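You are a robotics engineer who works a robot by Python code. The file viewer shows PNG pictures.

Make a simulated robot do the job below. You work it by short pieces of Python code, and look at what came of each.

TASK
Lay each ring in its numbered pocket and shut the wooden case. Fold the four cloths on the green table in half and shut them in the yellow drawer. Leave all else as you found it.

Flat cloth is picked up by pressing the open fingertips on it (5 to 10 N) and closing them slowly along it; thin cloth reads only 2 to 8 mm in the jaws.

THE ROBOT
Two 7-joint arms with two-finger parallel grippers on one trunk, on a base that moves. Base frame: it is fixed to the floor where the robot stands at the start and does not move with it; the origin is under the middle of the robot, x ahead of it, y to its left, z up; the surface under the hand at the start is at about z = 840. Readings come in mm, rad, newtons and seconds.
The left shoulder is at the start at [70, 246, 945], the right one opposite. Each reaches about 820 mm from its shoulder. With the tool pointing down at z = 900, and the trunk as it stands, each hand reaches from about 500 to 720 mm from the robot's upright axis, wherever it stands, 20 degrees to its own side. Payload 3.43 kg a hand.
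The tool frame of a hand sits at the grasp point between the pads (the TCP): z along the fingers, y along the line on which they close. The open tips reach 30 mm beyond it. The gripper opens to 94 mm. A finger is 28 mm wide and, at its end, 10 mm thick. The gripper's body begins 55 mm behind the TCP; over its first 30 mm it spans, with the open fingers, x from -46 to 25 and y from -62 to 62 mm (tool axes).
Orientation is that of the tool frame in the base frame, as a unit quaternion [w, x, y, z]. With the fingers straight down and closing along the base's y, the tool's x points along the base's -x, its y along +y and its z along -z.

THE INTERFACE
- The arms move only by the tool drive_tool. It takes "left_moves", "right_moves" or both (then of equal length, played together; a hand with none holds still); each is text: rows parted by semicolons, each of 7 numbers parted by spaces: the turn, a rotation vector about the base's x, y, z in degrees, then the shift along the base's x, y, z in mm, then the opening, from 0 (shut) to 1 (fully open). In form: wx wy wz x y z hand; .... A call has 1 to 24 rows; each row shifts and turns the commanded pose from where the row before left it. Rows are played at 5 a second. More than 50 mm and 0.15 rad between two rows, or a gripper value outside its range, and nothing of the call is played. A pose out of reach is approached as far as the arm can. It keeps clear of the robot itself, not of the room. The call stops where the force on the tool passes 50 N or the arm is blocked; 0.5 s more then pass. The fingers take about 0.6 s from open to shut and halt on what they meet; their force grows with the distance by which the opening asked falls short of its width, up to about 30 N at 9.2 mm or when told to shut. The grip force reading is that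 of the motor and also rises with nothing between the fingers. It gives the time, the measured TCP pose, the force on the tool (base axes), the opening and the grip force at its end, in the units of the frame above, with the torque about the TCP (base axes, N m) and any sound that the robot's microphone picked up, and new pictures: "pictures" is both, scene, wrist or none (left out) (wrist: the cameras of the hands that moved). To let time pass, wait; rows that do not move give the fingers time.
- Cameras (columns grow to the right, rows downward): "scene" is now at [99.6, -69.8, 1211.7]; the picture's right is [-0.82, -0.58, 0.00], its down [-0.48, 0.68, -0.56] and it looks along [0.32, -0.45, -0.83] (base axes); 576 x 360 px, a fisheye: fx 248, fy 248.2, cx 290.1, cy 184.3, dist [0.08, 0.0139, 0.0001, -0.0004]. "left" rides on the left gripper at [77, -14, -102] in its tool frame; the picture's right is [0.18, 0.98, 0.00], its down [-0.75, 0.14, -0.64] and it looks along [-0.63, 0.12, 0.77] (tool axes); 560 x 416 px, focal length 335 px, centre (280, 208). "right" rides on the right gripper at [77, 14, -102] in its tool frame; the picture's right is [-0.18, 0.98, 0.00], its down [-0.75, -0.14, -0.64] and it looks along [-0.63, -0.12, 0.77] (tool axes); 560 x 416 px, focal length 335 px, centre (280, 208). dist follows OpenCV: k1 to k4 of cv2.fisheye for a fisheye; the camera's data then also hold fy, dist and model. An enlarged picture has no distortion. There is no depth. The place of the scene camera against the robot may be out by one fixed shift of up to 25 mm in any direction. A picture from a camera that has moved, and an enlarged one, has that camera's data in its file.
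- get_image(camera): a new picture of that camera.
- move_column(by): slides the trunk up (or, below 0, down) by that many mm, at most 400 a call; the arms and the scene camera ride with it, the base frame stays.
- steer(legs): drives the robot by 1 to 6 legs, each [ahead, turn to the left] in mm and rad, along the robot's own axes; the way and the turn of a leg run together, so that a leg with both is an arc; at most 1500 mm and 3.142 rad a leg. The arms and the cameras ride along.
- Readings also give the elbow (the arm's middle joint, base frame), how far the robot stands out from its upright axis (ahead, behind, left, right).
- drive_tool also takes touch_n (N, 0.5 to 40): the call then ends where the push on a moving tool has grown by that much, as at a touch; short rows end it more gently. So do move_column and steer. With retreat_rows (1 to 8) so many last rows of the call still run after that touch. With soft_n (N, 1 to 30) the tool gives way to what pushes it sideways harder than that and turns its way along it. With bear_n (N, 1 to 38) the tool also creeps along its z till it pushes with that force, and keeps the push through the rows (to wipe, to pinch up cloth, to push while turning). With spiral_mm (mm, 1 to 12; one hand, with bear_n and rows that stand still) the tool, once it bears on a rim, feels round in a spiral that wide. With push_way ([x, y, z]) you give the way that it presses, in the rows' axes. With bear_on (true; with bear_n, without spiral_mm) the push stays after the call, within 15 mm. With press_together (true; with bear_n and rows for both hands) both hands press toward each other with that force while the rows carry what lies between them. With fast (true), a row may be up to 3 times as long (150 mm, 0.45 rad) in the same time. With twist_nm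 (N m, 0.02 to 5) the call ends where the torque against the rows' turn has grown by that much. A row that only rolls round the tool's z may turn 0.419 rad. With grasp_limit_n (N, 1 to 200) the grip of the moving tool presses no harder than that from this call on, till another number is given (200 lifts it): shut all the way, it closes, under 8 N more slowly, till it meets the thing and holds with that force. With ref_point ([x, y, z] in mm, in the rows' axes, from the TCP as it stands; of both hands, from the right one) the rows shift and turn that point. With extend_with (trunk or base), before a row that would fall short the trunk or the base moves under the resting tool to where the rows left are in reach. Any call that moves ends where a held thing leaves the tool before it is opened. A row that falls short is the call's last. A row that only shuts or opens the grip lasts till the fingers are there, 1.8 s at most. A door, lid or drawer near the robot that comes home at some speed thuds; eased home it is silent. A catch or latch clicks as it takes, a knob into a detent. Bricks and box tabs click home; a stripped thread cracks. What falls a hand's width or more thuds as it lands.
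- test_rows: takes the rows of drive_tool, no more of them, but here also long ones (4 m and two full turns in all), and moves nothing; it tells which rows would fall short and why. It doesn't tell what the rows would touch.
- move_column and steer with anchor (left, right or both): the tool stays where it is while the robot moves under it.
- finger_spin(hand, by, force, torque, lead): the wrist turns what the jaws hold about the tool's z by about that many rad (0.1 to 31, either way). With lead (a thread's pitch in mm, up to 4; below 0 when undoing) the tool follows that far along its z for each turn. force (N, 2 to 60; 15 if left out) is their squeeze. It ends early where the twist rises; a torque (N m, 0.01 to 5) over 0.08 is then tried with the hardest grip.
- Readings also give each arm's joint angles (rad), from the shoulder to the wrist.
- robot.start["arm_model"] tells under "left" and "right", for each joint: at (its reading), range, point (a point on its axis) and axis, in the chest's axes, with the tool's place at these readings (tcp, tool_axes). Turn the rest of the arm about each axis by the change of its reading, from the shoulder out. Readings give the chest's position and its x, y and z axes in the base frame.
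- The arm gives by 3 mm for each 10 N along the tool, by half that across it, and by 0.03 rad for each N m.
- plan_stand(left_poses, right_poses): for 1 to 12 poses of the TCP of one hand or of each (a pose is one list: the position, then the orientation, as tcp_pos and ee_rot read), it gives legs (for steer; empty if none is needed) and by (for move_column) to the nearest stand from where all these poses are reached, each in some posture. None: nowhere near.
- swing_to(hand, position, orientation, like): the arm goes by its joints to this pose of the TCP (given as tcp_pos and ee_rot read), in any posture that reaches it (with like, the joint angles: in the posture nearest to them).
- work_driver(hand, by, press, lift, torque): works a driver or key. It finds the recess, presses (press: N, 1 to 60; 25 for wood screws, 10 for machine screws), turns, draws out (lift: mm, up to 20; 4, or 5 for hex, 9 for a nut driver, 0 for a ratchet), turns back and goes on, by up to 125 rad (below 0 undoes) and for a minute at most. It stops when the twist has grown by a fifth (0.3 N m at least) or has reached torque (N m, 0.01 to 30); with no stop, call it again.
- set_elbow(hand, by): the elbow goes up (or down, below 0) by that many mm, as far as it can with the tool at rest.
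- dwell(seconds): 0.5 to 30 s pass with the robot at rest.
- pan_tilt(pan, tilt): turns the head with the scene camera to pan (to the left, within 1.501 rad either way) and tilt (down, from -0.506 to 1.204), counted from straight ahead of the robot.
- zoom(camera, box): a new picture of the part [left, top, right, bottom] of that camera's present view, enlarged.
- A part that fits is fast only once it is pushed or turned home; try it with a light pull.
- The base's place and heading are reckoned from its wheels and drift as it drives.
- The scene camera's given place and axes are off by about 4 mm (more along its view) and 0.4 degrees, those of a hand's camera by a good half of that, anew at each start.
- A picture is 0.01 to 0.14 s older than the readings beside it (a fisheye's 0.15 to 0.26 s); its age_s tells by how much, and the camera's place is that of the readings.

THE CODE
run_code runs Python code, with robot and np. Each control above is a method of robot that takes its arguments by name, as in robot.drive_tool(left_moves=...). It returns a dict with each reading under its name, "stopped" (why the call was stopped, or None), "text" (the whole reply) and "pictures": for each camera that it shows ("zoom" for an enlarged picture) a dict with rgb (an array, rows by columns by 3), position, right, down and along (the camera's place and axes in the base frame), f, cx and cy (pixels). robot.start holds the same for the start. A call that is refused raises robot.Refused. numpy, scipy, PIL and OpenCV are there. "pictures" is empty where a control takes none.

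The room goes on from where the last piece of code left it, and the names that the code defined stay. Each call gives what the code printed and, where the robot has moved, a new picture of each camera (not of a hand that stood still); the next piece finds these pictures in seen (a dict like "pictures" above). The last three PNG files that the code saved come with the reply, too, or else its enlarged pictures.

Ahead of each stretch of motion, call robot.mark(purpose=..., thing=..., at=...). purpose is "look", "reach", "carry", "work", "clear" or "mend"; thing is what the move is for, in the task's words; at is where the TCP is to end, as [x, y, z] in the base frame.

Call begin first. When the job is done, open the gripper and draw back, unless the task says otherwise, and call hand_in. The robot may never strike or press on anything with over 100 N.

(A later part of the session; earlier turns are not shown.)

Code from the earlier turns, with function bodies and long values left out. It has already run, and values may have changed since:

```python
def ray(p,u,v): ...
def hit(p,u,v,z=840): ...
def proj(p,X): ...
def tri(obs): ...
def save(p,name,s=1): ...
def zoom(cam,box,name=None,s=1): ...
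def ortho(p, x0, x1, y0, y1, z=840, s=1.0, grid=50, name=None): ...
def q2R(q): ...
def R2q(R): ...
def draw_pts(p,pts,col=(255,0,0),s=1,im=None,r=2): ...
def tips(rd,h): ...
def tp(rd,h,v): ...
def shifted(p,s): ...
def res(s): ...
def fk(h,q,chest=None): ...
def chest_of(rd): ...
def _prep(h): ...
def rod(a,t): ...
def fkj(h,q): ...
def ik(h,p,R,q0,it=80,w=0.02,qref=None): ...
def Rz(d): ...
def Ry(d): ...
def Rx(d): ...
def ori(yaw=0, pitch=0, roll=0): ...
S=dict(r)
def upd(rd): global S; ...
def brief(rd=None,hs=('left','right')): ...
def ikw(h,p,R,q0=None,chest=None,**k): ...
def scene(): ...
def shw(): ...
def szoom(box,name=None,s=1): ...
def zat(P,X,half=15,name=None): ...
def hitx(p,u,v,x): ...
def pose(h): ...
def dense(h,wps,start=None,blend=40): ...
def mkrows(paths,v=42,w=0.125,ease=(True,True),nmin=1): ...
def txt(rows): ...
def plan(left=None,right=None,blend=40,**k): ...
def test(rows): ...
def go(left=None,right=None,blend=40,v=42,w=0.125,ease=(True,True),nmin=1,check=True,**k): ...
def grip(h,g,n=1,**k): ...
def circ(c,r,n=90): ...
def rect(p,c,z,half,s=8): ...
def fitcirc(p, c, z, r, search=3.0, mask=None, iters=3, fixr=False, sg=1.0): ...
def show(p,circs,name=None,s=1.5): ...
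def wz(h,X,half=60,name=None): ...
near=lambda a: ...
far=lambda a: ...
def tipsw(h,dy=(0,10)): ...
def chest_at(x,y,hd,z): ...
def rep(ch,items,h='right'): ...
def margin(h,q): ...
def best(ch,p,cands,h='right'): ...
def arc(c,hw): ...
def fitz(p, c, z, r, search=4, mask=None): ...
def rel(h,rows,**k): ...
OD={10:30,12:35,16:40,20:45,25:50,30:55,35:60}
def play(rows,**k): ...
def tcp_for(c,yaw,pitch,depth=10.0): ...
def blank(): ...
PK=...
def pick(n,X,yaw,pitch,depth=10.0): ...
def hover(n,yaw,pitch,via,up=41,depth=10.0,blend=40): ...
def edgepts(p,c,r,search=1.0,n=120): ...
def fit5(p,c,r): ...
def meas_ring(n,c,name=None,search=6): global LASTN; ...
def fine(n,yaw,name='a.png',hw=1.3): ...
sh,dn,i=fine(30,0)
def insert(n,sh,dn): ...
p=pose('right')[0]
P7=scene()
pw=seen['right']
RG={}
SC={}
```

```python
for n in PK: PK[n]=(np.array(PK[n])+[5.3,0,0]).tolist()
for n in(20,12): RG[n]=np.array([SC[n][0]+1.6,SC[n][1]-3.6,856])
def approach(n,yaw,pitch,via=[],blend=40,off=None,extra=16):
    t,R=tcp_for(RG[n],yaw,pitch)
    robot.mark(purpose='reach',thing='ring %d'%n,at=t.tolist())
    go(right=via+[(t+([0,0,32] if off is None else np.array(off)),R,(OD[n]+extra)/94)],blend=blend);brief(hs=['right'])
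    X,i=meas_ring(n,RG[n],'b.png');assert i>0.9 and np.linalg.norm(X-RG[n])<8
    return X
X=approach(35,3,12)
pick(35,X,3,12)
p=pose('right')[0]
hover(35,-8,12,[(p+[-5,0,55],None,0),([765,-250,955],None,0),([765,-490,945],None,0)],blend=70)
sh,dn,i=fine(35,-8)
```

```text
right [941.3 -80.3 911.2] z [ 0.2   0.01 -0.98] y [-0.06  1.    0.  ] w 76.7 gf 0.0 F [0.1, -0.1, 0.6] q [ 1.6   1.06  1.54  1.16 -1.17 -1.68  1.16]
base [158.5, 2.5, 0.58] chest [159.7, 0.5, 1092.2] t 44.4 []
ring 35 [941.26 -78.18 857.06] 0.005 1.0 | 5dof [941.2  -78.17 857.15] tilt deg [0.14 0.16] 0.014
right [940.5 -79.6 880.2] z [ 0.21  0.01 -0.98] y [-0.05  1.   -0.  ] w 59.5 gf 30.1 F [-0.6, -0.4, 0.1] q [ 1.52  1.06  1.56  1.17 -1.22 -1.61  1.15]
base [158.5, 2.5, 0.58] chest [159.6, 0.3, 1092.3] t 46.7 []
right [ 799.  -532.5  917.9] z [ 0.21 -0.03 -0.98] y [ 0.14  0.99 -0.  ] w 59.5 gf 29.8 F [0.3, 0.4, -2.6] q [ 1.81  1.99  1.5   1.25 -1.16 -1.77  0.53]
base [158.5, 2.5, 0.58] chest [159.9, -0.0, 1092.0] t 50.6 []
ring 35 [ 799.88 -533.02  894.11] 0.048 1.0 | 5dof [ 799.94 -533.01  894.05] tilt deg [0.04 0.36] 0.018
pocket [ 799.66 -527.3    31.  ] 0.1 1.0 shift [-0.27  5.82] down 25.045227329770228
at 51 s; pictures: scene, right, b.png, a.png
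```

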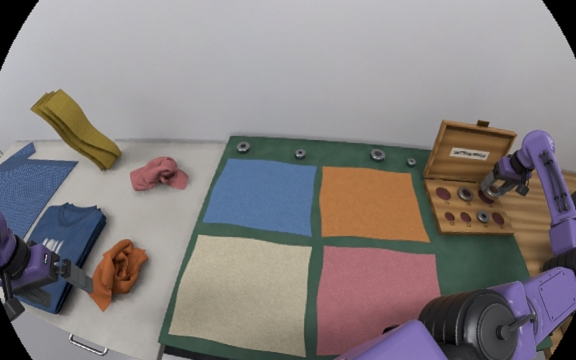

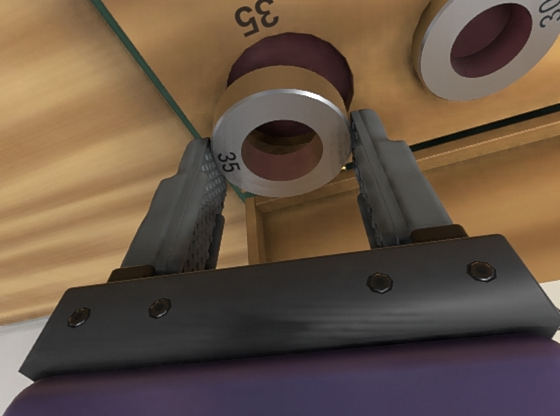

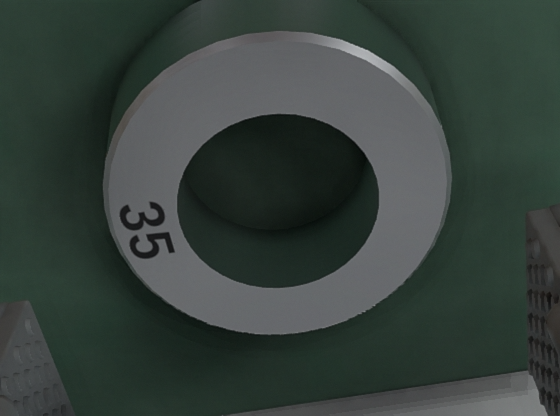

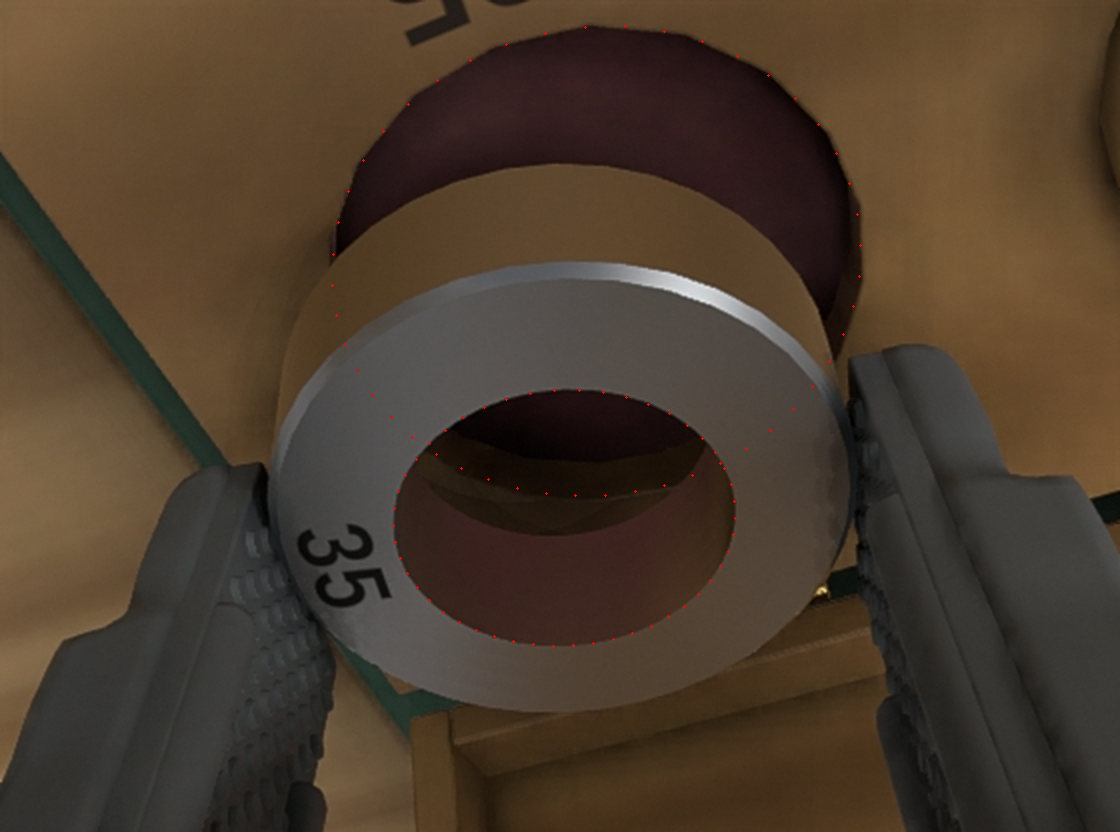

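```python
for n in PK: PK[n]=(np.array(PK[n])+[-2,4.2,0]).tolist()
X=insert(35,sh,dn)
```

```text
STOPPED: stopped in row 7 (right hand): the force on the tool changed by as much as was asked; the commanded pose now lies on the row's line, as far along as the tool got
right [ 798.6 -527.2  891.7] z [ 0.21 -0.03 -0.98] y [0.14 0.99 0.  ] w 59.5 gf 30.1 F [-0.7, -0.8, -2.4] q [ 1.81  2.    1.43  1.27 -1.18 -1.69  0.52]
base [158.5, 2.5, 0.58] chest [159.7, 0.1, 1091.9] t 53.0 []
moved [ -0.4   5.3 -26.2] wanted [-0.27  5.82] -25.045227329770228
ring 35 [ 799.93 -525.61  868.92] 0.003 1.0 | 5dof [ 800.08 -525.65  868.73] tilt deg [-0.15  0.23] 0.016
at 53 s; pictures: scene, right, a.png
```

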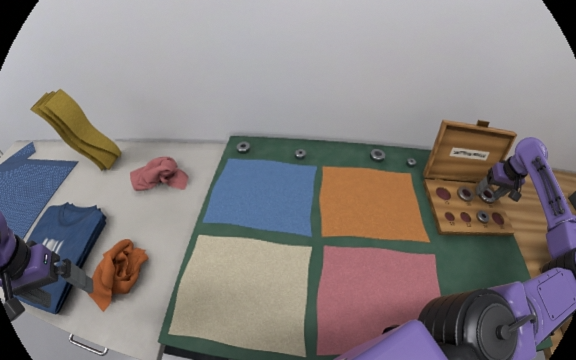

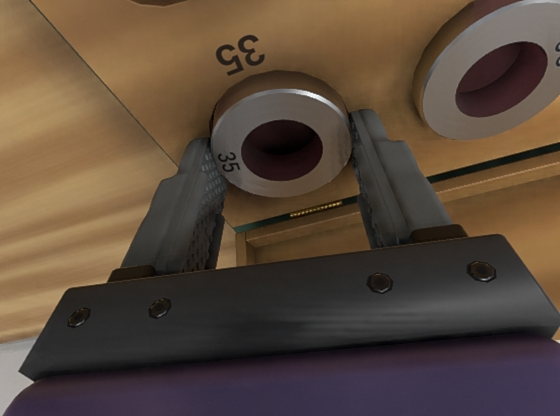

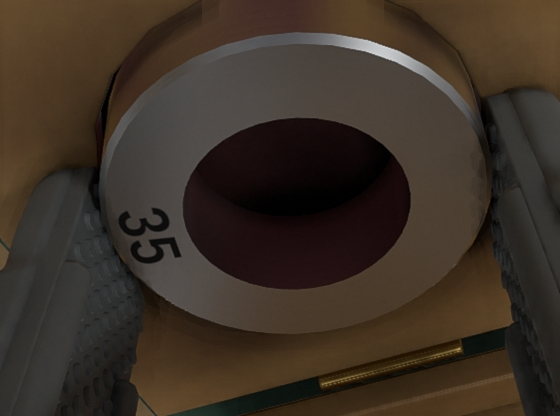

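```python
def release(n):
    robot.mark(purpose='clear',thing='ring %d'%n,at=(pose('right')[0]+[0,0,45]).tolist())
    grip('right',(OD[n]+7)/94);return pose('right')[0]
p=release(35)
X=approach(25,0,12,[(p+[0,0,45],None,0.72),([765,-440,950],None,0.7),([775,-215,950],ori(0,12),0.7)],blend=45)
pick(25,X,0,12)
p=pose('right')[0]
hover(25,0,12,[(p+[-5,0,50],None,0),([775,-215,945],None,0),([775,-340,935],None,0)],blend=50)
sh,dn,i=fine(25,0)
```

```text
right [ 942.5 -173.4  908.9] z [ 0.21 -0.   -0.98] y [0. 1. 0.] w 66.6 gf 0.1 F [0.4, -0.3, -0.5] q [ 1.61  1.24  1.52  1.2  -1.16 -1.67  1.06]
base [158.5, 2.5, 0.58] chest [159.8, -0.8, 1091.4] t 57.1 []
ring 25 [ 943.03 -170.44  855.98] 0.003 1.0 | 5dof [ 942.91 -170.42  856.16] tilt deg [0.18 0.23] 0.013
right [ 941.8 -172.6  879.4] z [ 0.21  0.   -0.98] y [-0.  1. -0.] w 49.4 gf 29.7 F [-0.8, 1.2, 0.8] q [ 1.57  1.24  1.49  1.2  -1.19 -1.57  1.02]
base [158.5, 2.5, 0.58] chest [159.7, -0.9, 1091.4] t 59.4 []
right [ 792.3 -366.2  919.2] z [ 0.21 -0.   -0.98] y [-0.  1. -0.] w 49.4 gf 30.6 F [-0.6, -0.5, -2.8] q [ 1.71  2.    1.52  1.76 -1.14 -1.76  0.88]
base [158.5, 2.5, 0.58] chest [160.4, 0.6, 1092.4] t 62.1 []
ring 25 [ 792.52 -364.63  897.87] 0.004 1.0 | 5dof [ 792.41 -364.61  897.99] tilt deg [0.17 0.28] 0.013
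pocket [ 793.4  -364.95   26.  ] 0.07 1.0 shift [ 1.04 -0.26] down 28.99422577286441
at 62 s; pictures: scene, right, b.png, a.png
```

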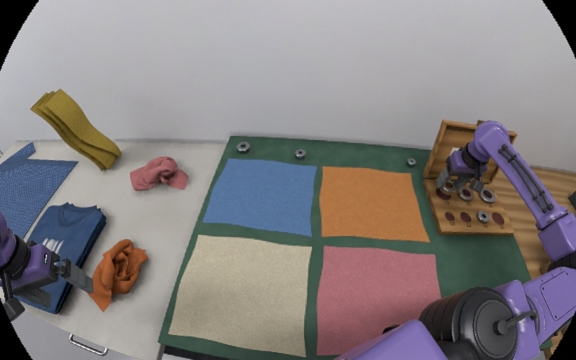

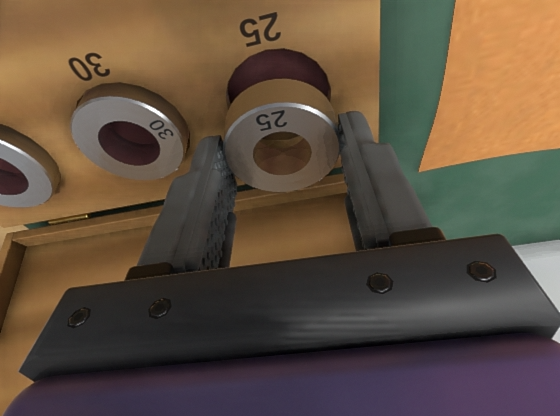

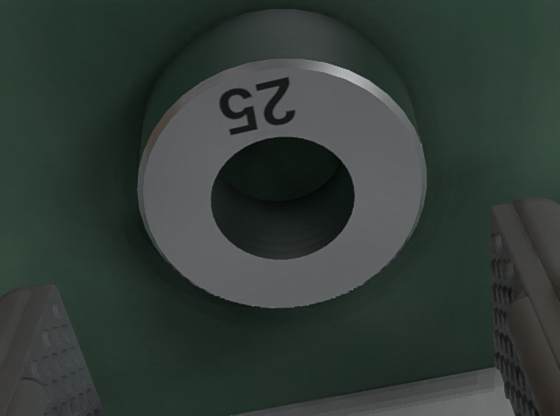

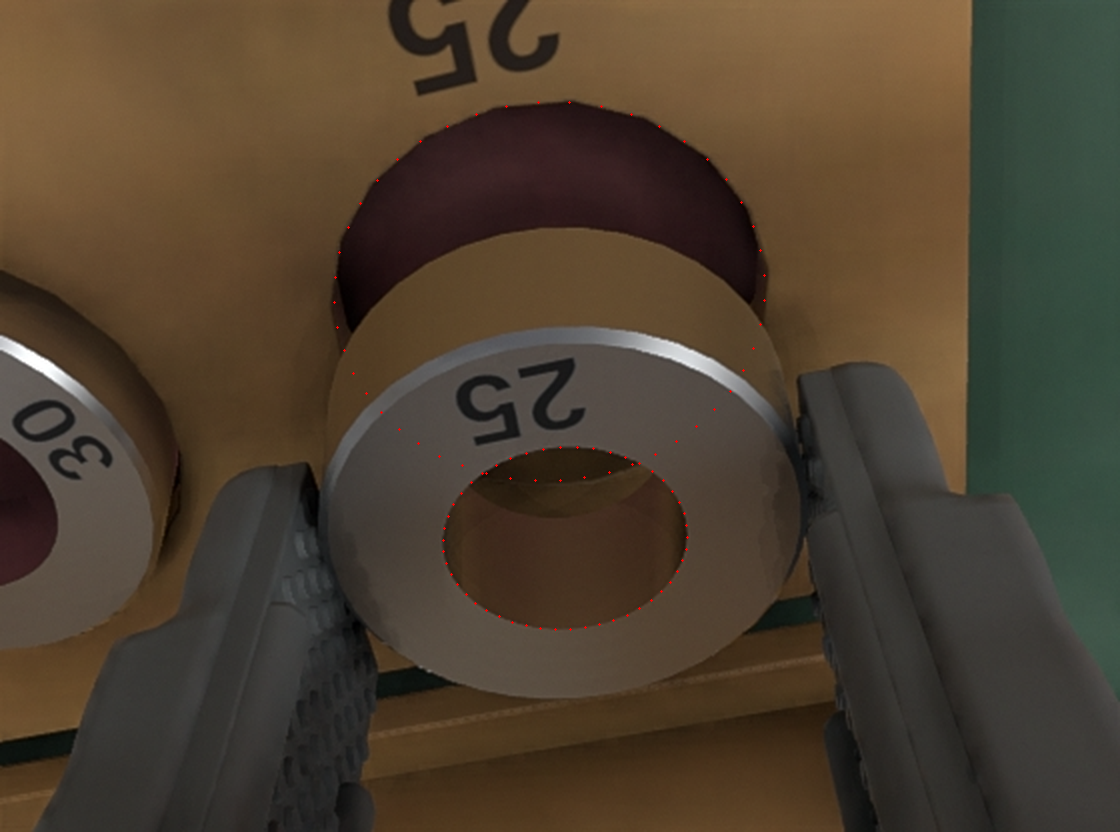

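```python
X=insert(25,sh,dn)
ch=chest_of(S)
def T(c,y,p_): return tcp_for(c,y,p_)
items=[]
for y,p_ in((38,28),(38,32),(38,36)): items.append(('r20 %d %d'%(y,p_),*T(RG[20],y,p_)))
for y,p_ in((-30,32),(-45,32),(-60,32),(-75,32)): items.append(('p20 %d %d'%(y,p_),*T(np.array(PK[20])+[0,0,13],y,p_)))
for y,p_ in((22,12),(22,16)): items.append(('r12 %d %d'%(y,p_),*T(RG[12],y,p_)))
for y,p_ in((0,12),(-25,12)): items.append(('p12 %d %d'%(y,p_),*T(np.array(PK[12])+[0,0,13],y,p_)))
for y,p_ in((-80,35),(-90,35),(-90,25)): items.append(('r10 %d %d'%(y,p_),*T([924,-288,856],y,p_)))
for y,p_ in((-80,35),(-95,35),(-110,35),(-90,25)): items.append(('p10 %d %d'%(y,p_),*T(np.array(PK[10])+[0,0,13],y,p_)))
rep(ch,items)
```

```text
STOPPED: stopped in row 6 (right hand): the force on the tool changed by as much as was asked; the commanded pose now lies on the row's line, as far along as the tool got
right [ 792.7 -366.1  898.1] z [ 0.21 -0.   -0.98] y [-0.  1. -0.] w 49.4 gf 29.9 F [0.7, 0.0, -1.8] q [ 1.71  2.    1.46  1.76 -1.19 -1.68  0.85]
base [158.5, 2.5, 0.58] chest [160.6, 0.4, 1092.4] t 64.1 []
moved [  0.4   0.1 -21.1] wanted [ 1.04 -0.26] -28.99422577286441
ring 25 [ 793.44 -363.02  878.62] 0.15 1.0 | 5dof [ 794.93 -363.22  876.93] tilt deg [-2.12  0.08] 0.012
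r20 38 28 [ 1.51 -0.01  1.44  0.14 -1.17 -1.18  0.41] 1.0 elbow [ 578.   20. 1070.]
r20 38 32 [ 1.55  0.23  1.38  0.59 -1.32 -1.06  0.64] 0.0 elbow [ 616.  -38. 1079.]
r20 38 36 [ 1.56  0.31  1.35  0.76 -1.44 -0.97  0.74] 0.0 elbow [ 626.  -61. 1082.]
p20 -30 32 [ 1.72  2.51  1.44  1.89 -1.63 -1.28  0.92] 0.0 elbow [ 284. -446. 1056.]
p20 -45 32 [ 1.71  2.46  1.43  1.91 -1.72 -1.42  1.33] 0.0 elbow [ 299. -450. 1060.]
p20 -60 32 [ 1.72  2.38  1.42  1.9  -1.73 -1.61  1.7 ] 0.0 elbow [ 322. -454. 1060.]
p20 -75 32 [ 1.74  2.29  1.4   1.84 -1.67 -1.82  2.05] 0.0 elbow [ 349. -455. 1060.]
r12 22 12 [ 1.68  0.7   1.28  1.05 -1.07 -1.47  0.97] 0.0 elbow [ 645. -172. 1109.]
r12 22 16 [ 1.68  0.75  1.28  1.15 -1.17 -1.39  1.01] 0.0 elbow [ 644. -187. 1110.]
p12 0 12 [ 1.76  2.33  1.46  1.95 -1.19 -1.73  0.73] 0.0 elbow [ 335. -454. 1056.]
p12 -25 12 [ 1.74  2.31  1.46  1.98 -1.25 -1.78  1.25] 0.0 elbow [ 341. -455. 1059.]
r10 -80 35 [ 1.94  1.16  0.85  1.19 -1.27 -1.84  2.6 ] 0.0 elbow [ 608. -306. 1123.]
r10 -90 35 [ 1.95  1.04  0.72  1.04 -1.09 -1.85  2.69] 0.0 elbow [ 621. -278. 1132.]
r10 -90 25 [ 1.95  1.14  0.82  1.05 -1.06 -1.81  2.59] 0.0 elbow [ 610. -301. 1126.]
p10 -80 35 [ 1.51  2.01  1.48  2.18 -1.36 -2.22  2.93] 0.0 elbow [ 426. -448. 1095.]
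p10 -95 35 [ 0.65  2.    2.14  2.07 -1.16 -1.97  2.98] 36.7 elbow [ 467. -420. 1180.]
p10 -110 35 [-0.03  2.26  2.51  1.94 -0.9  -1.58  2.98] 29.8 elbow [ 509. -346. 1261.]
p10 -90 25 [ 1.43  2.02  1.59  2.08 -1.2  -2.11  2.94] 0.0 elbow [ 423. -449. 1107.]
at 64 s; pictures: scene, right, a.png
```

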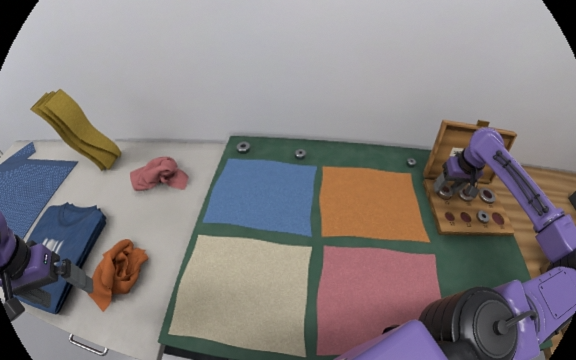

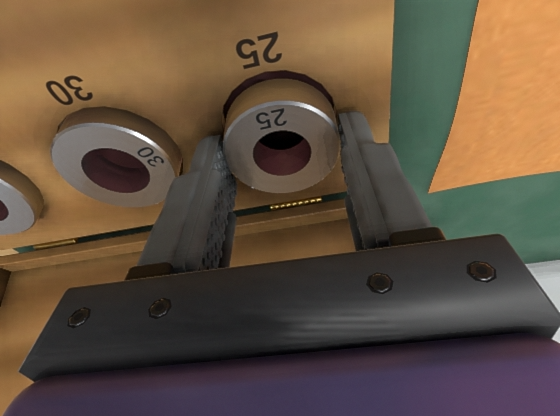

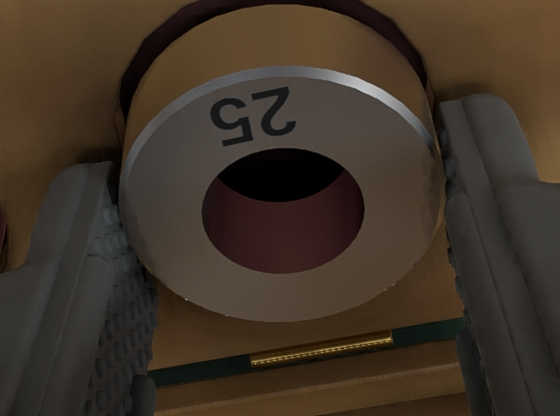

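```python
o=wz('right',[793,-364,862],100)
X,i=meas_ring(25,[794,-363,877],None,search=3)
f,e,i=fitcirc(o,[793.4,-364.5],856,26,search=1.6,mask=arc(np.pi,1.3),fixr=True,iters=3);print(f,e,i)
B=X[:2]-20*LASTN;print('ring bottom',B,'shift',f[:2]-B)
show(o,[((f[0],f[1],856),26),((B[0],B[1],X[2]-19),25)],'a.png',s=2);
```

```text
ring 25 [ 793.42 -363.03  878.64] 0.149 1.0 | 5dof [ 794.93 -363.23  876.93] tilt deg [-2.12  0.09] 0.01
[ 794.36 -363.58   26.  ] 0.10464552791647819 0.9795918367346939
ring bottom [ 795.67 -363.26] shift [-1.32 -0.31]
at 64 s; pictures: a.png
```

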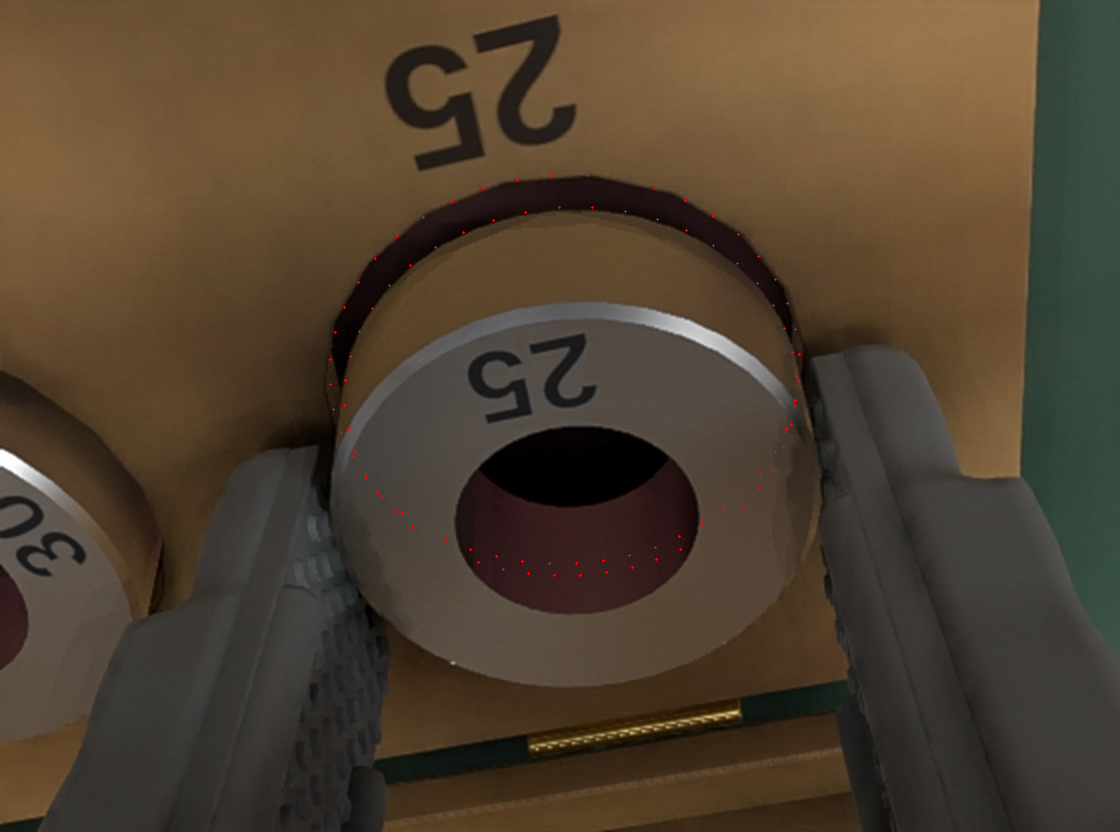

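```python
robot.mark(purpose='mend',thing='ring 25',at=[791,-366,890])
p0=pose('right')[0]
rel('right',[[-1.4,-0.3,0.3],[0,0,-2],[0,0,-2.5],[0,0,-2.5],[0,0,-2.5],[0,0,-2]],touch_n=4.5);brief(hs=['right']);print(pose('right')[0]-p0)
X,i=meas_ring(25,[793.5,-363.5,877+(pose('right')[0]-p0)[2]],'a.png',search=3)
```

```text
STOPPED: stopped in row 5 (right hand): the force on the tool changed by as much as was asked; the commanded pose now lies on the row's line, as far along as the tool got
right [ 791.7 -364.7  896.1] z [ 0.21 -0.   -0.98] y [-0.  1. -0.] w 49.4 gf 30.1 F [-2.0, 0.0, -1.6] q [ 1.71  2.01  1.46  1.76 -1.19 -1.67  0.85]
base [158.5, 2.5, 0.58] chest [160.3, 0.6, 1092.4] t 65.6 []
[-1.   1.4 -2. ]
ring 25 [ 791.83 -364.13  874.98] 0.15 1.0 | 5dof [ 793.44 -364.35  873.16] tilt deg [-2.24  0.18] 0.01
at 66 s; pictures: scene, a.png
```

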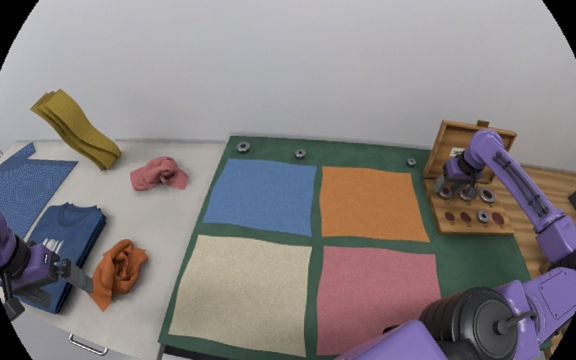

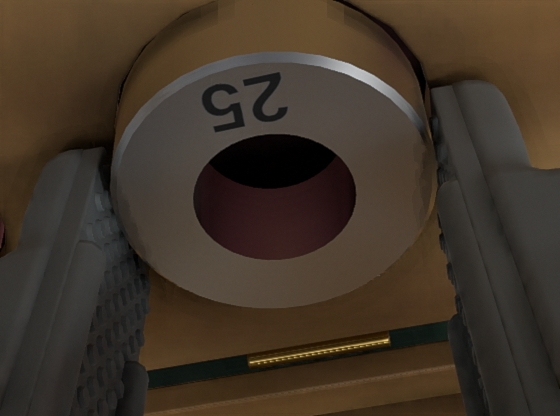

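```python
p0=pose('right')[0]
rel('right',[[-0.5,0,-1],[0,0,-2],[0,0,-2],[0,0,-1.5]],touch_n=6);brief(hs=['right']);print(pose('right')[0]-p0)
X,i=meas_ring(25,[792.5,-364,873+(pose('right')[0]-p0)[2]],'a.png',search=3)
```

```text
right [ 791.  -365.5  891.5] z [ 0.21  0.   -0.98] y [-0.  1. -0.] w 49.4 gf 30.6 F [0.3, -1.6, 3.6] q [ 1.71  2.01  1.45  1.76 -1.2  -1.66  0.84]
base [158.5, 2.5, 0.58] chest [158.7, -0.8, 1094.3] t 66.8 []
[-0.7 -0.8 -4.6]
ring 25 [ 790.36 -364.44  872.12] 0.15 1.0 | 5dof [ 792.03 -364.66  870.24] tilt deg [-2.36  0.15] 0.012
at 67 s; pictures: scene, right, a.png
```

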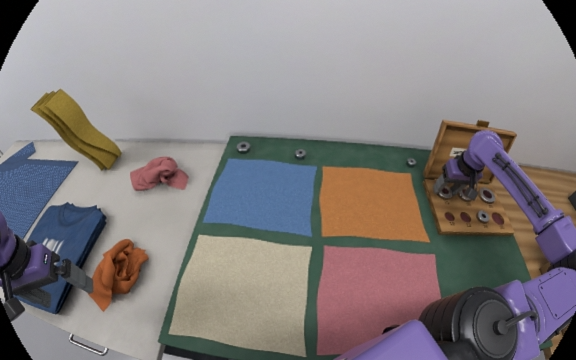

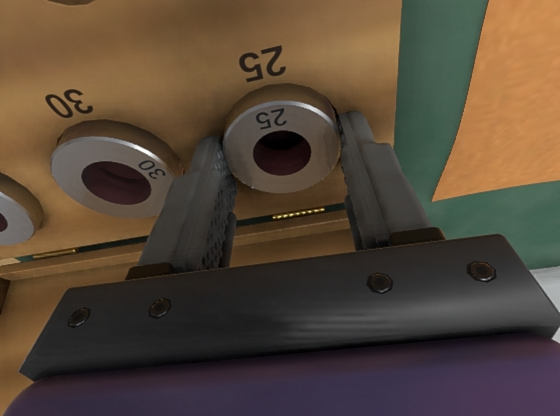

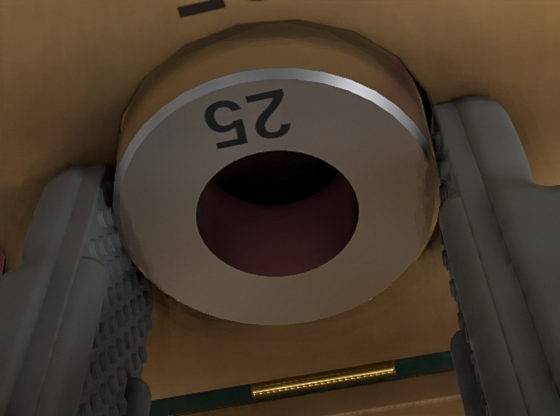

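```python
p=release(25)
X,i=meas_ring(25,[792.5,-364.5,869],None,search=3)
assert X[2]<870.8 and np.linalg.norm(LASTN)<0.02
def fine(n,yaw,name='a.png',hw=1.5):
    p,R=pose('right');c=p+R@np.array([14,1.4,30]);pitch=np.degrees(np.arccos(-R[2,2]))
    c=c+np.interp(pitch,[0,12,25],[14,9,5])*(Rz(yaw)@[1,0,0])+[0,0,10]
    X,i=meas_ring(n,c,None,search=4);B=X[:2]-17*LASTN
    o=wz('right',(X+PK[n])/2,100)
    d=o['position']-X;a0=np.arctan2(d[1],d[0]);r_=OD[n]/2+1
    f,e,i=fitcirc(o,PK[n],856,r_,search=4,mask=arc(a0,hw),fixr=True,iters=4)
    F,e2,i2=fitz(o,f,856,r_,search=1.0,mask=arc(a0,hw+0.2))
    show(o,[((f[0],f[1],856),r_),(X,n/2)],name,s=2)
    print('pocket',f,round(e,2),i,'shift',f[:2]-B,'| free z',F,round(e2,2),i2,'shift',F[:2]-B,'down',X[2]-869)
    return f[:2]-B,F[:2]-B,X[2]-869
X=approach(20,38,34,[(p+[0,0,45],None,0.62),([775,-250,955],None,0.62),([850,200,950],ori(38,34),0.65)],blend=45,off=[-10,-8,26])
```

```text
ring 25 [ 793.38 -364.16  868.61] 0.001 1.0 | 5dof [ 793.24 -364.14  868.76] tilt deg [0.19 0.02] 0.011
right [902.6 266.9 904.2] z [ 0.44  0.35 -0.83] y [-0.61  0.79  0.01] w 60.2 gf 0.1 F [1.4, -0.4, 0.3] q [ 1.49  0.36  1.62  0.84 -1.58 -1.17  0.8 ]
base [158.5, 2.5, 0.58] chest [160.3, 0.1, 1094.6] t 72.8 []
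ring 20 [919.08 282.54 856.08] 0.049 1.0 | 5dof [918.87 282.4  856.24] tilt deg [-0.    0.24] 0.014
at 73 s; pictures: scene, right, b.png
```

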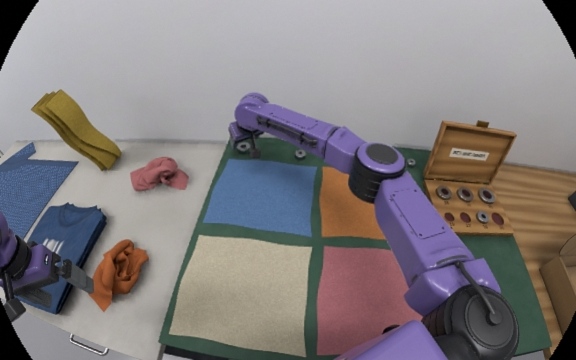

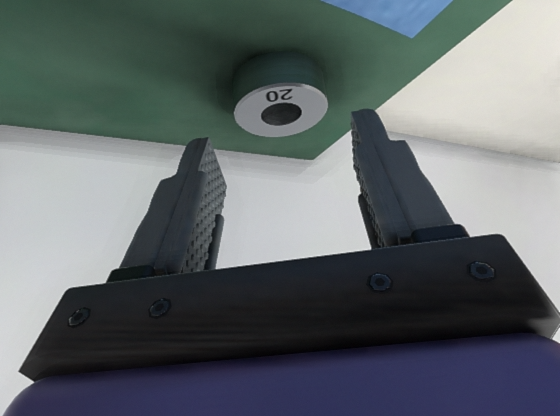

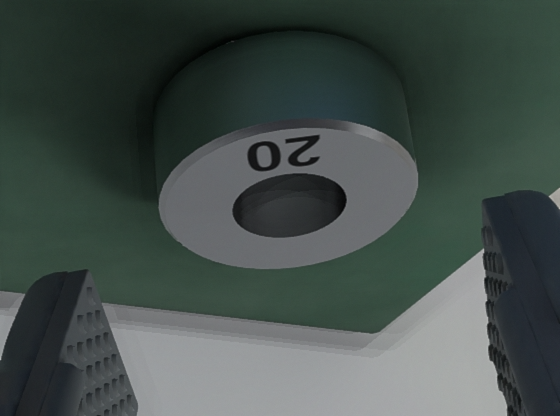

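```python
pick(20,X,38,34,depth=12)
X1,i=meas_ring(20,X,'b.png',search=3)
p=pose('right')[0]
robot.mark(purpose='carry',thing='ring 20',at=[705,-527,892])
hover(20,-50,34,[(p+[-20,-15,55],None,0),([765,-150,955],ori(-5,34),0),([705,-470,945],ori(-50,34),0)],blend=70,depth=12,up=39)
sh,sh2,dn=fine(20,-50)
```

```text
right [912.7 275.6 876.3] z [ 0.44  0.34 -0.83] y [-0.61  0.79 -0.  ] w 44.0 gf 29.8 F [1.1, 0.7, -0.1] q [ 1.46  0.27  1.6   0.67 -1.57 -1.09  0.7 ]
base [158.5, 2.5, 0.58] chest [160.5, 0.1, 1094.7] t 75.2 []
ring 20 [919.58 281.75 858.07] 0.007 1.0 | 5dof [919.47 281.69 858.13] tilt deg [-0.07  0.16] 0.019
right [ 704.9 -533.7  914.6] z [ 0.36 -0.43 -0.83] y [ 0.76  0.65 -0.  ] w 44.0 gf 30.3 F [0.2, -0.5, -1.7] q [ 1.71  2.45  1.48  1.95 -1.73 -1.52  1.46]
base [158.5, 2.5, 0.58] chest [160.1, -1.2, 1093.4] t 80.6 []
ring 20 [ 704.15 -539.79  894.36] 0.336 0.7583333333333333 | 5dof [ 704.34 -539.95  894.22] tilt deg [-0.17 -0.35] 0.371
pocket [ 716.62 -540.93   23.5 ] 0.11 0.9827586206896551 shift [12.23 -1.09] | free z [ 715.61 -539.56  857.62] 0.1 1.0 shift [11.22  0.28] down 25.215096266479236
at 81 s; pictures: scene, right, b.png, a.png
```

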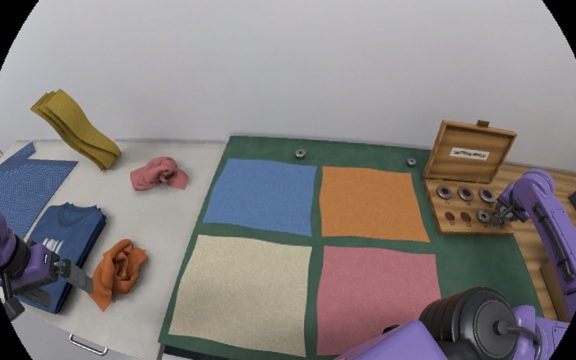

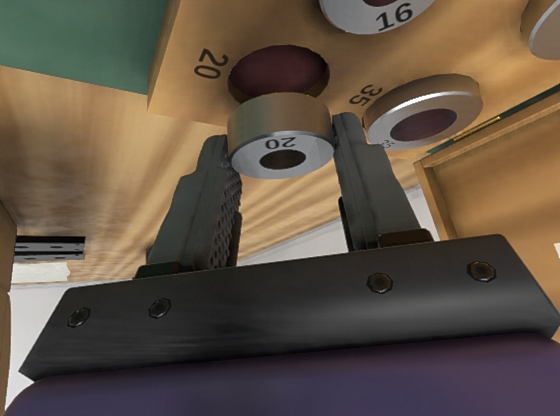

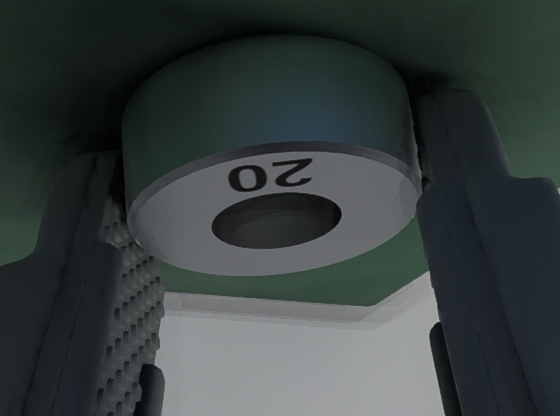

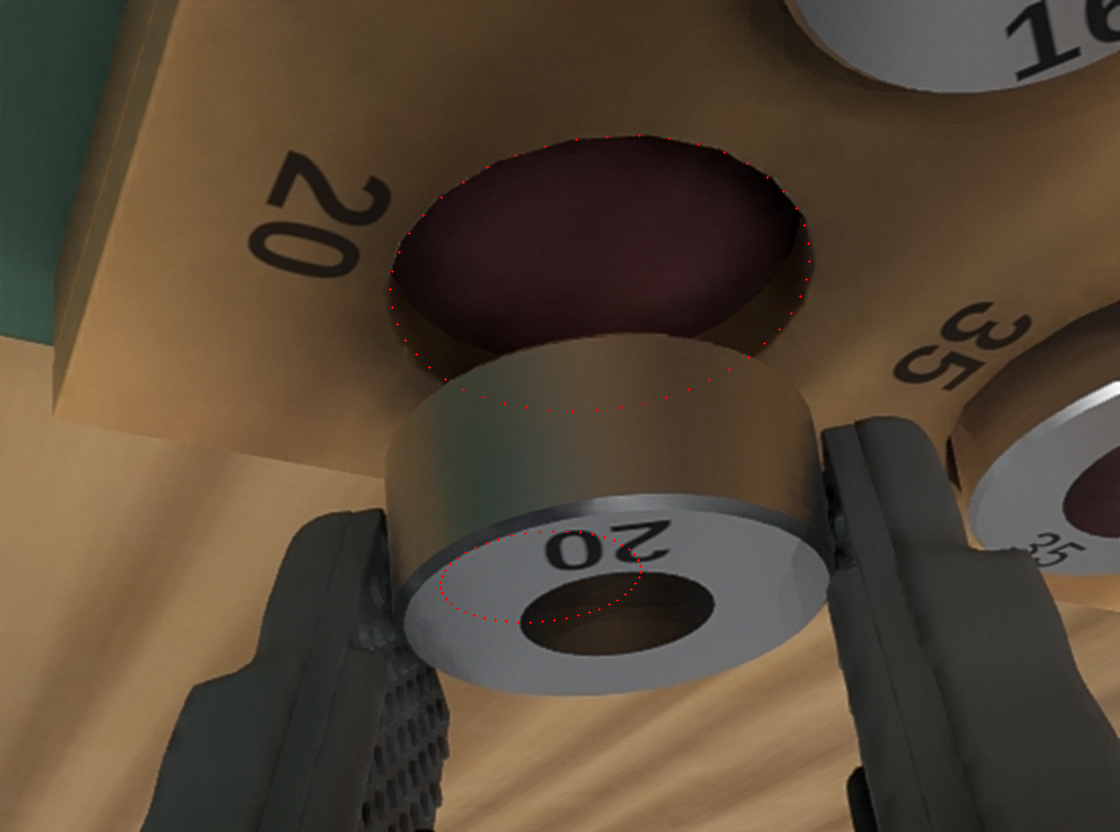

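```python
def fine(n,c,name='a.png',hw=1.5):
    X,i=meas_ring(n,c,None,search=3);B=X[:2]-17*LASTN
    o=wz('right',(X+PK[n])/2,100)
    d=o['position']-X;a0=np.arctan2(d[1],d[0]);r_=OD[n]/2+1
    f,e,i=fitcirc(o,PK[n],856.8,r_,search=4,mask=arc(a0,hw),fixr=True,iters=4)
    F,e2,i2=fitz(o,f,856.8,r_,search=1.0,mask=arc(a0,hw+0.3))
    show(o,[(F,r_),(X,n/2)],name,s=2)
    print('pocket',f,round(e,2),i,'shift',f[:2]-B,'| free z',F,round(e2,2),i2,'shift',F[:2]-B,'down',X[2]-F[2]-12)
    return f[:2]-B,F[:2]-B,X[2]-F[2]-12
c=hit(seen['right'],283,159,896.5);print(c)
sh,sh2,dn=fine(20,c,hw=1.9)
```

```text
[ 713.19 -539.7   896.5 ]
ring 20 [ 712.74 -539.46  897.15] 0.002 1.0 | 5dof [ 712.9  -539.68  897.02] tilt deg [-0.08  0.06] 0.016
pocket [ 716.12 -540.26   23.5 ] 0.09 1.0 shift [ 3.2  -0.56] | free z [ 715.41 -539.31  857.93] 0.1 0.9880952380952381 shift [2.49 0.38] down 27.091190010971786
at 81 s; pictures: a.png
```

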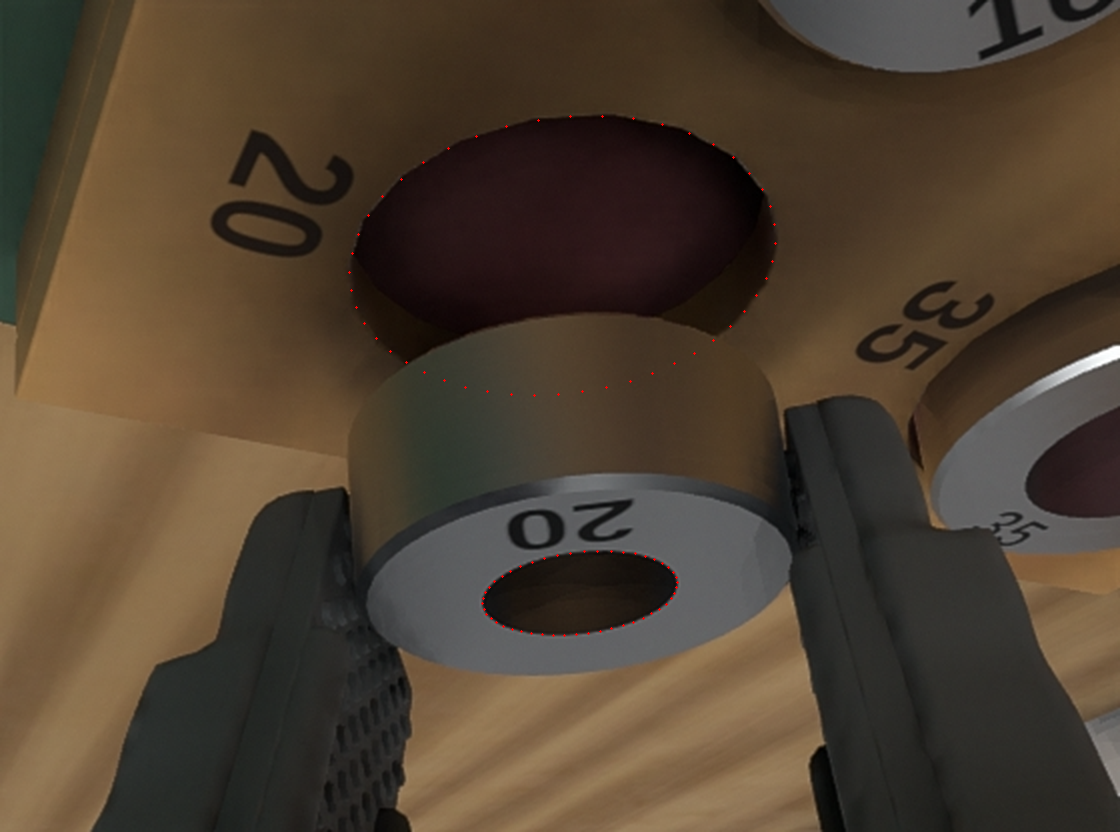

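```python
def insert(n,sh,dn,touch=5.5):
    p0=pose('right')[0];tot=dn+3
    st=[8,7];rest=tot-15;k=int(np.ceil(rest/3.0));st+=[rest/k]*k
    rows=[[0,0,-s] for s in st];rows[0][0]=sh[0];rows[0][1]=sh[1]
    rel('right',rows,touch_n=touch);brief(hs=['right']);d=pose('right')[0]-p0;print('moved',d,'wanted',sh,-dn)
    p,R=pose('right');X,i=meas_ring(n,p+R@RT,'a.png',search=3)
    return X
p,R=pose('right');RT=R.T@(np.array([712.9,-539.7,897.0])-p);print(RT)
X=insert(20,0.25*sh+0.75*sh2,dn)
```

```text
[ 1.74  2.21 20.05]
STOPPED: stopped in row 8 (right hand): the force on the tool changed by as much as was asked; the commanded pose now lies on the row's line, as far along as the tool got
right [ 706.5 -534.1  893.4] z [ 0.37 -0.43 -0.83] y [0.76 0.65 0.  ] w 44.0 gf 29.5 F [0.1, 0.1, -0.7] q [ 1.72  2.44  1.42  1.93 -1.78 -1.45  1.46]
base [158.5, 2.5, 0.58] chest [159.8, -0.9, 1093.3] t 83.0 []
moved [  1.6  -0.4 -21.2] wanted [2.67 0.14] -27.091190010971786
ring 20 [ 716.08 -539.94  876.32] 0.049 1.0 | 5dof [ 716.33 -540.31  876.12] tilt deg [-0.2   0.08] 0.015
at 83 s; pictures: scene, right, a.png
```

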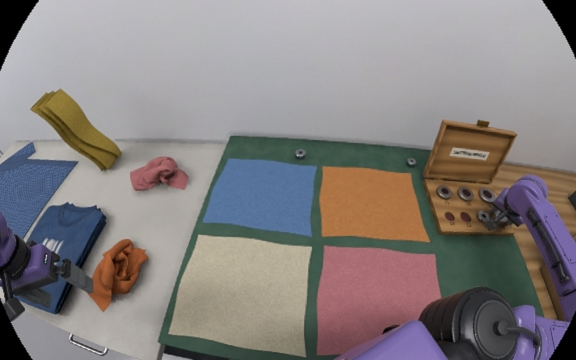

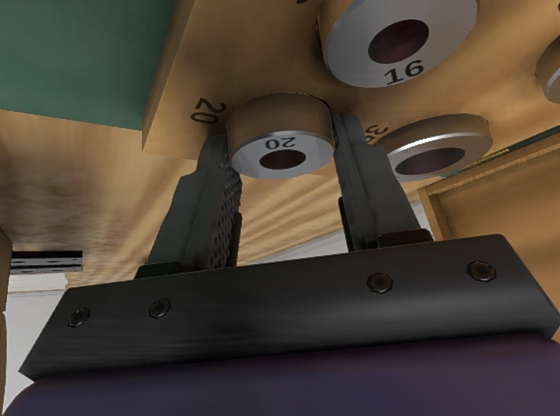

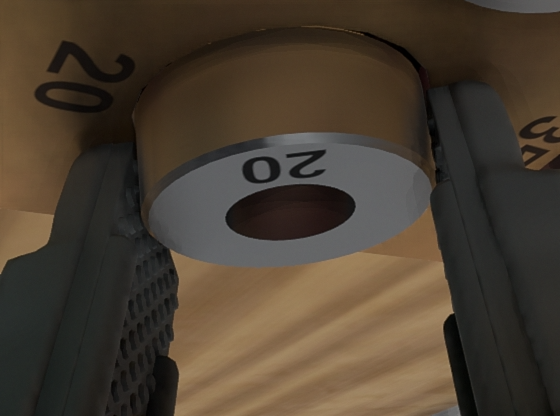

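```python
o=wz('right',[716,-540,860],62)
im=np.clip(o['rgb'].astype(float)*2,0,255).astype(np.uint8);o2=dict(o);o2['rgb']=im
save(o2,'b.png',2)
X=np.array([716.2,-540.1,876.2])
d=o['position']-X;a0=np.arctan2(d[1],d[0])
show(o2,[((X[0],X[1],X[2]-20),22.5),((X[0],X[1],X[2]-1),22.5)],'a.png',s=2)
X16,i=meas_ring(16,hit(seen['right'],399,42,869),None,search=3)
X35,i=meas_ring(35,hit(seen['right'],433,160,869),None,search=3)
```

```text
ring 16 [ 713.81 -475.94  870.19] 0.001 1.0 | 5dof [ 713.74 -475.9   870.26] tilt deg [0.1  0.01] 0.008
ring 35 [ 802.05 -527.46  870.31] 0.05 1.0 | 5dof [ 801.96 -527.39  870.35] tilt deg [0.06 0.05] 0.036
at 83 s; pictures: b.png, a.png
```

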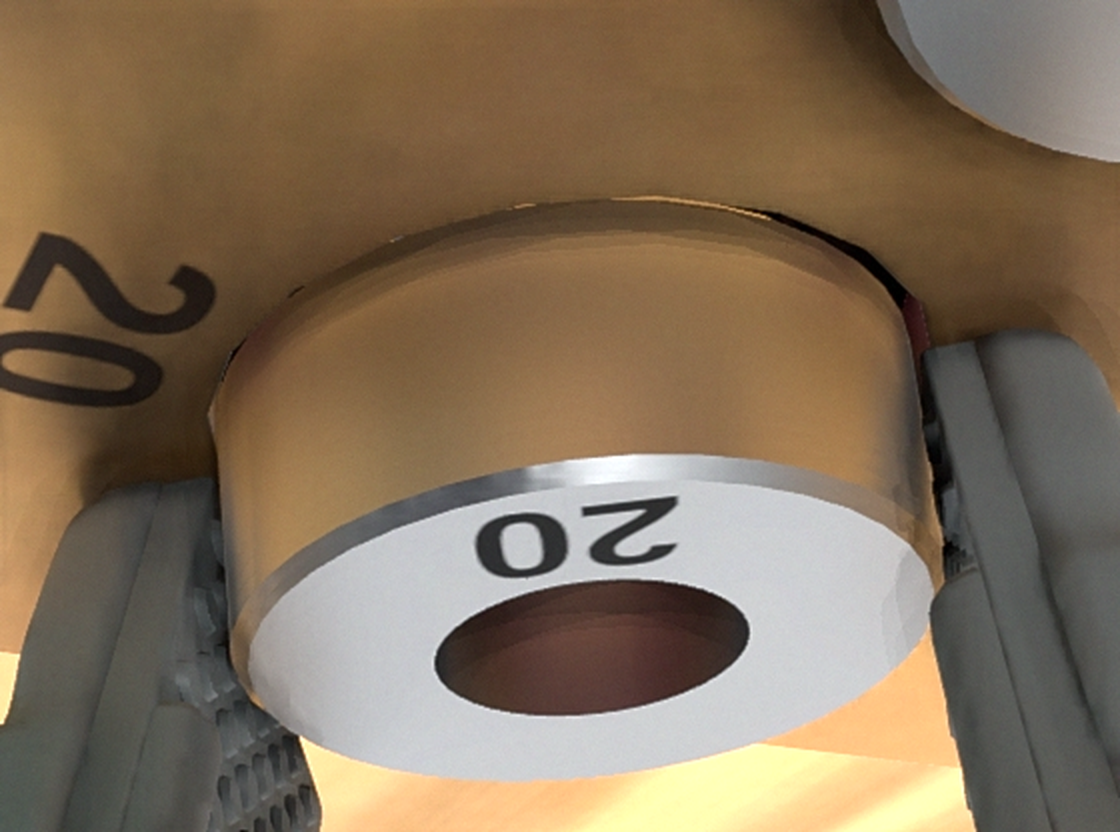

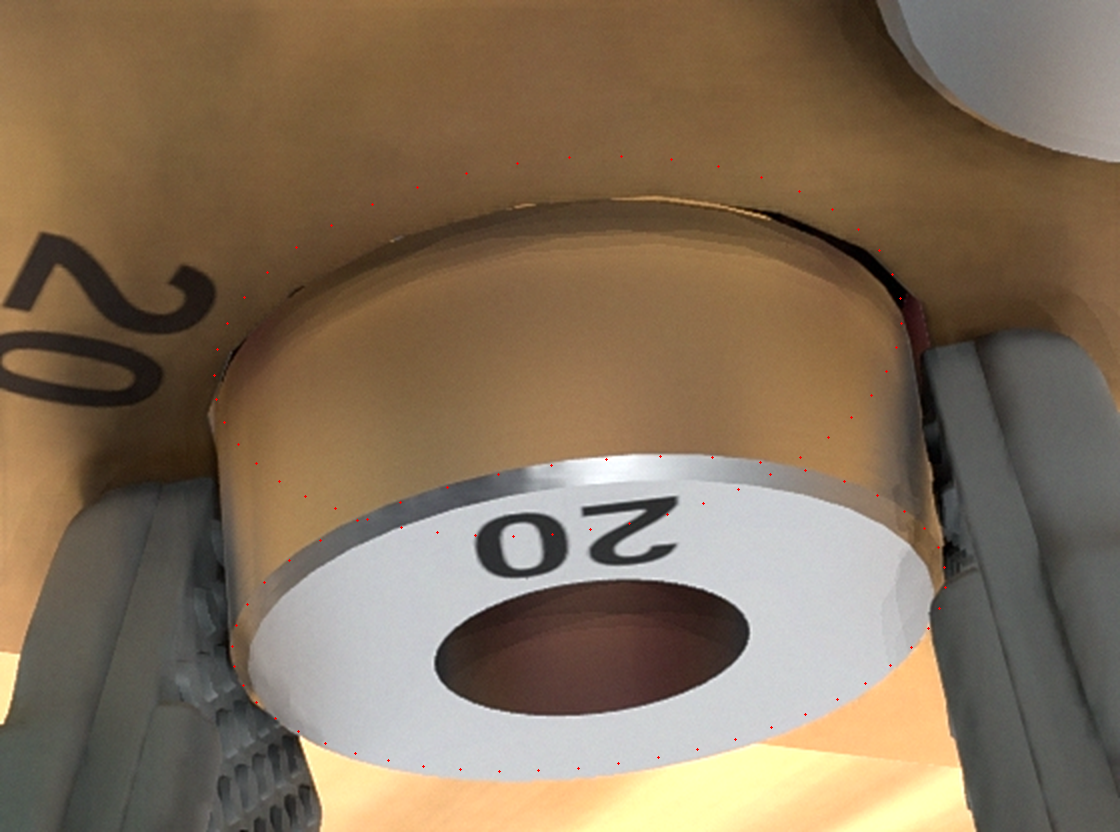

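```python
robot.mark(purpose='work',thing='ring 20',at=[707,-534,887])
p0=pose('right')[0]
rel('right',[[0.8,0.1,-0.5],[0,0,-2],[0,0,-2],[0,0,-2],[0,0,-1]],touch_n=7);brief(hs=['right']);print(pose('right')[0]-p0)
p,R=pose('right');X,i=meas_ring(20,p+R@RT,'a.png',search=3)
X16,i=meas_ring(16,X16,None,search=3)
```

```text
STOPPED: stopped in row 4 (right hand): the force on the tool changed by as much as was asked; the commanded pose now lies on the row's line, as far along as the tool got
right [ 706.9 -533.9  893.4] z [ 0.37 -0.43 -0.83] y [0.76 0.65 0.  ] w 44.0 gf 29.8 F [0.8, -1.4, 0.3] q [ 1.72  2.44  1.42  1.93 -1.78 -1.45  1.46]
base [158.5, 2.5, 0.58] chest [159.8, -1.1, 1093.3] t 84.3 []
[0.4 0.2 0. ]
ring 20 [ 716.39 -539.85  876.25] 0.049 1.0 | 5dof [ 716.63 -540.19  876.05] tilt deg [-0.18  0.08] 0.015
ring 16 [ 713.7  -475.93  870.15] 0.0 1.0 | 5dof [ 713.64 -475.89  870.21] tilt deg [0.11 0.02] 0.009
at 84 s; pictures: scene, a.png
```

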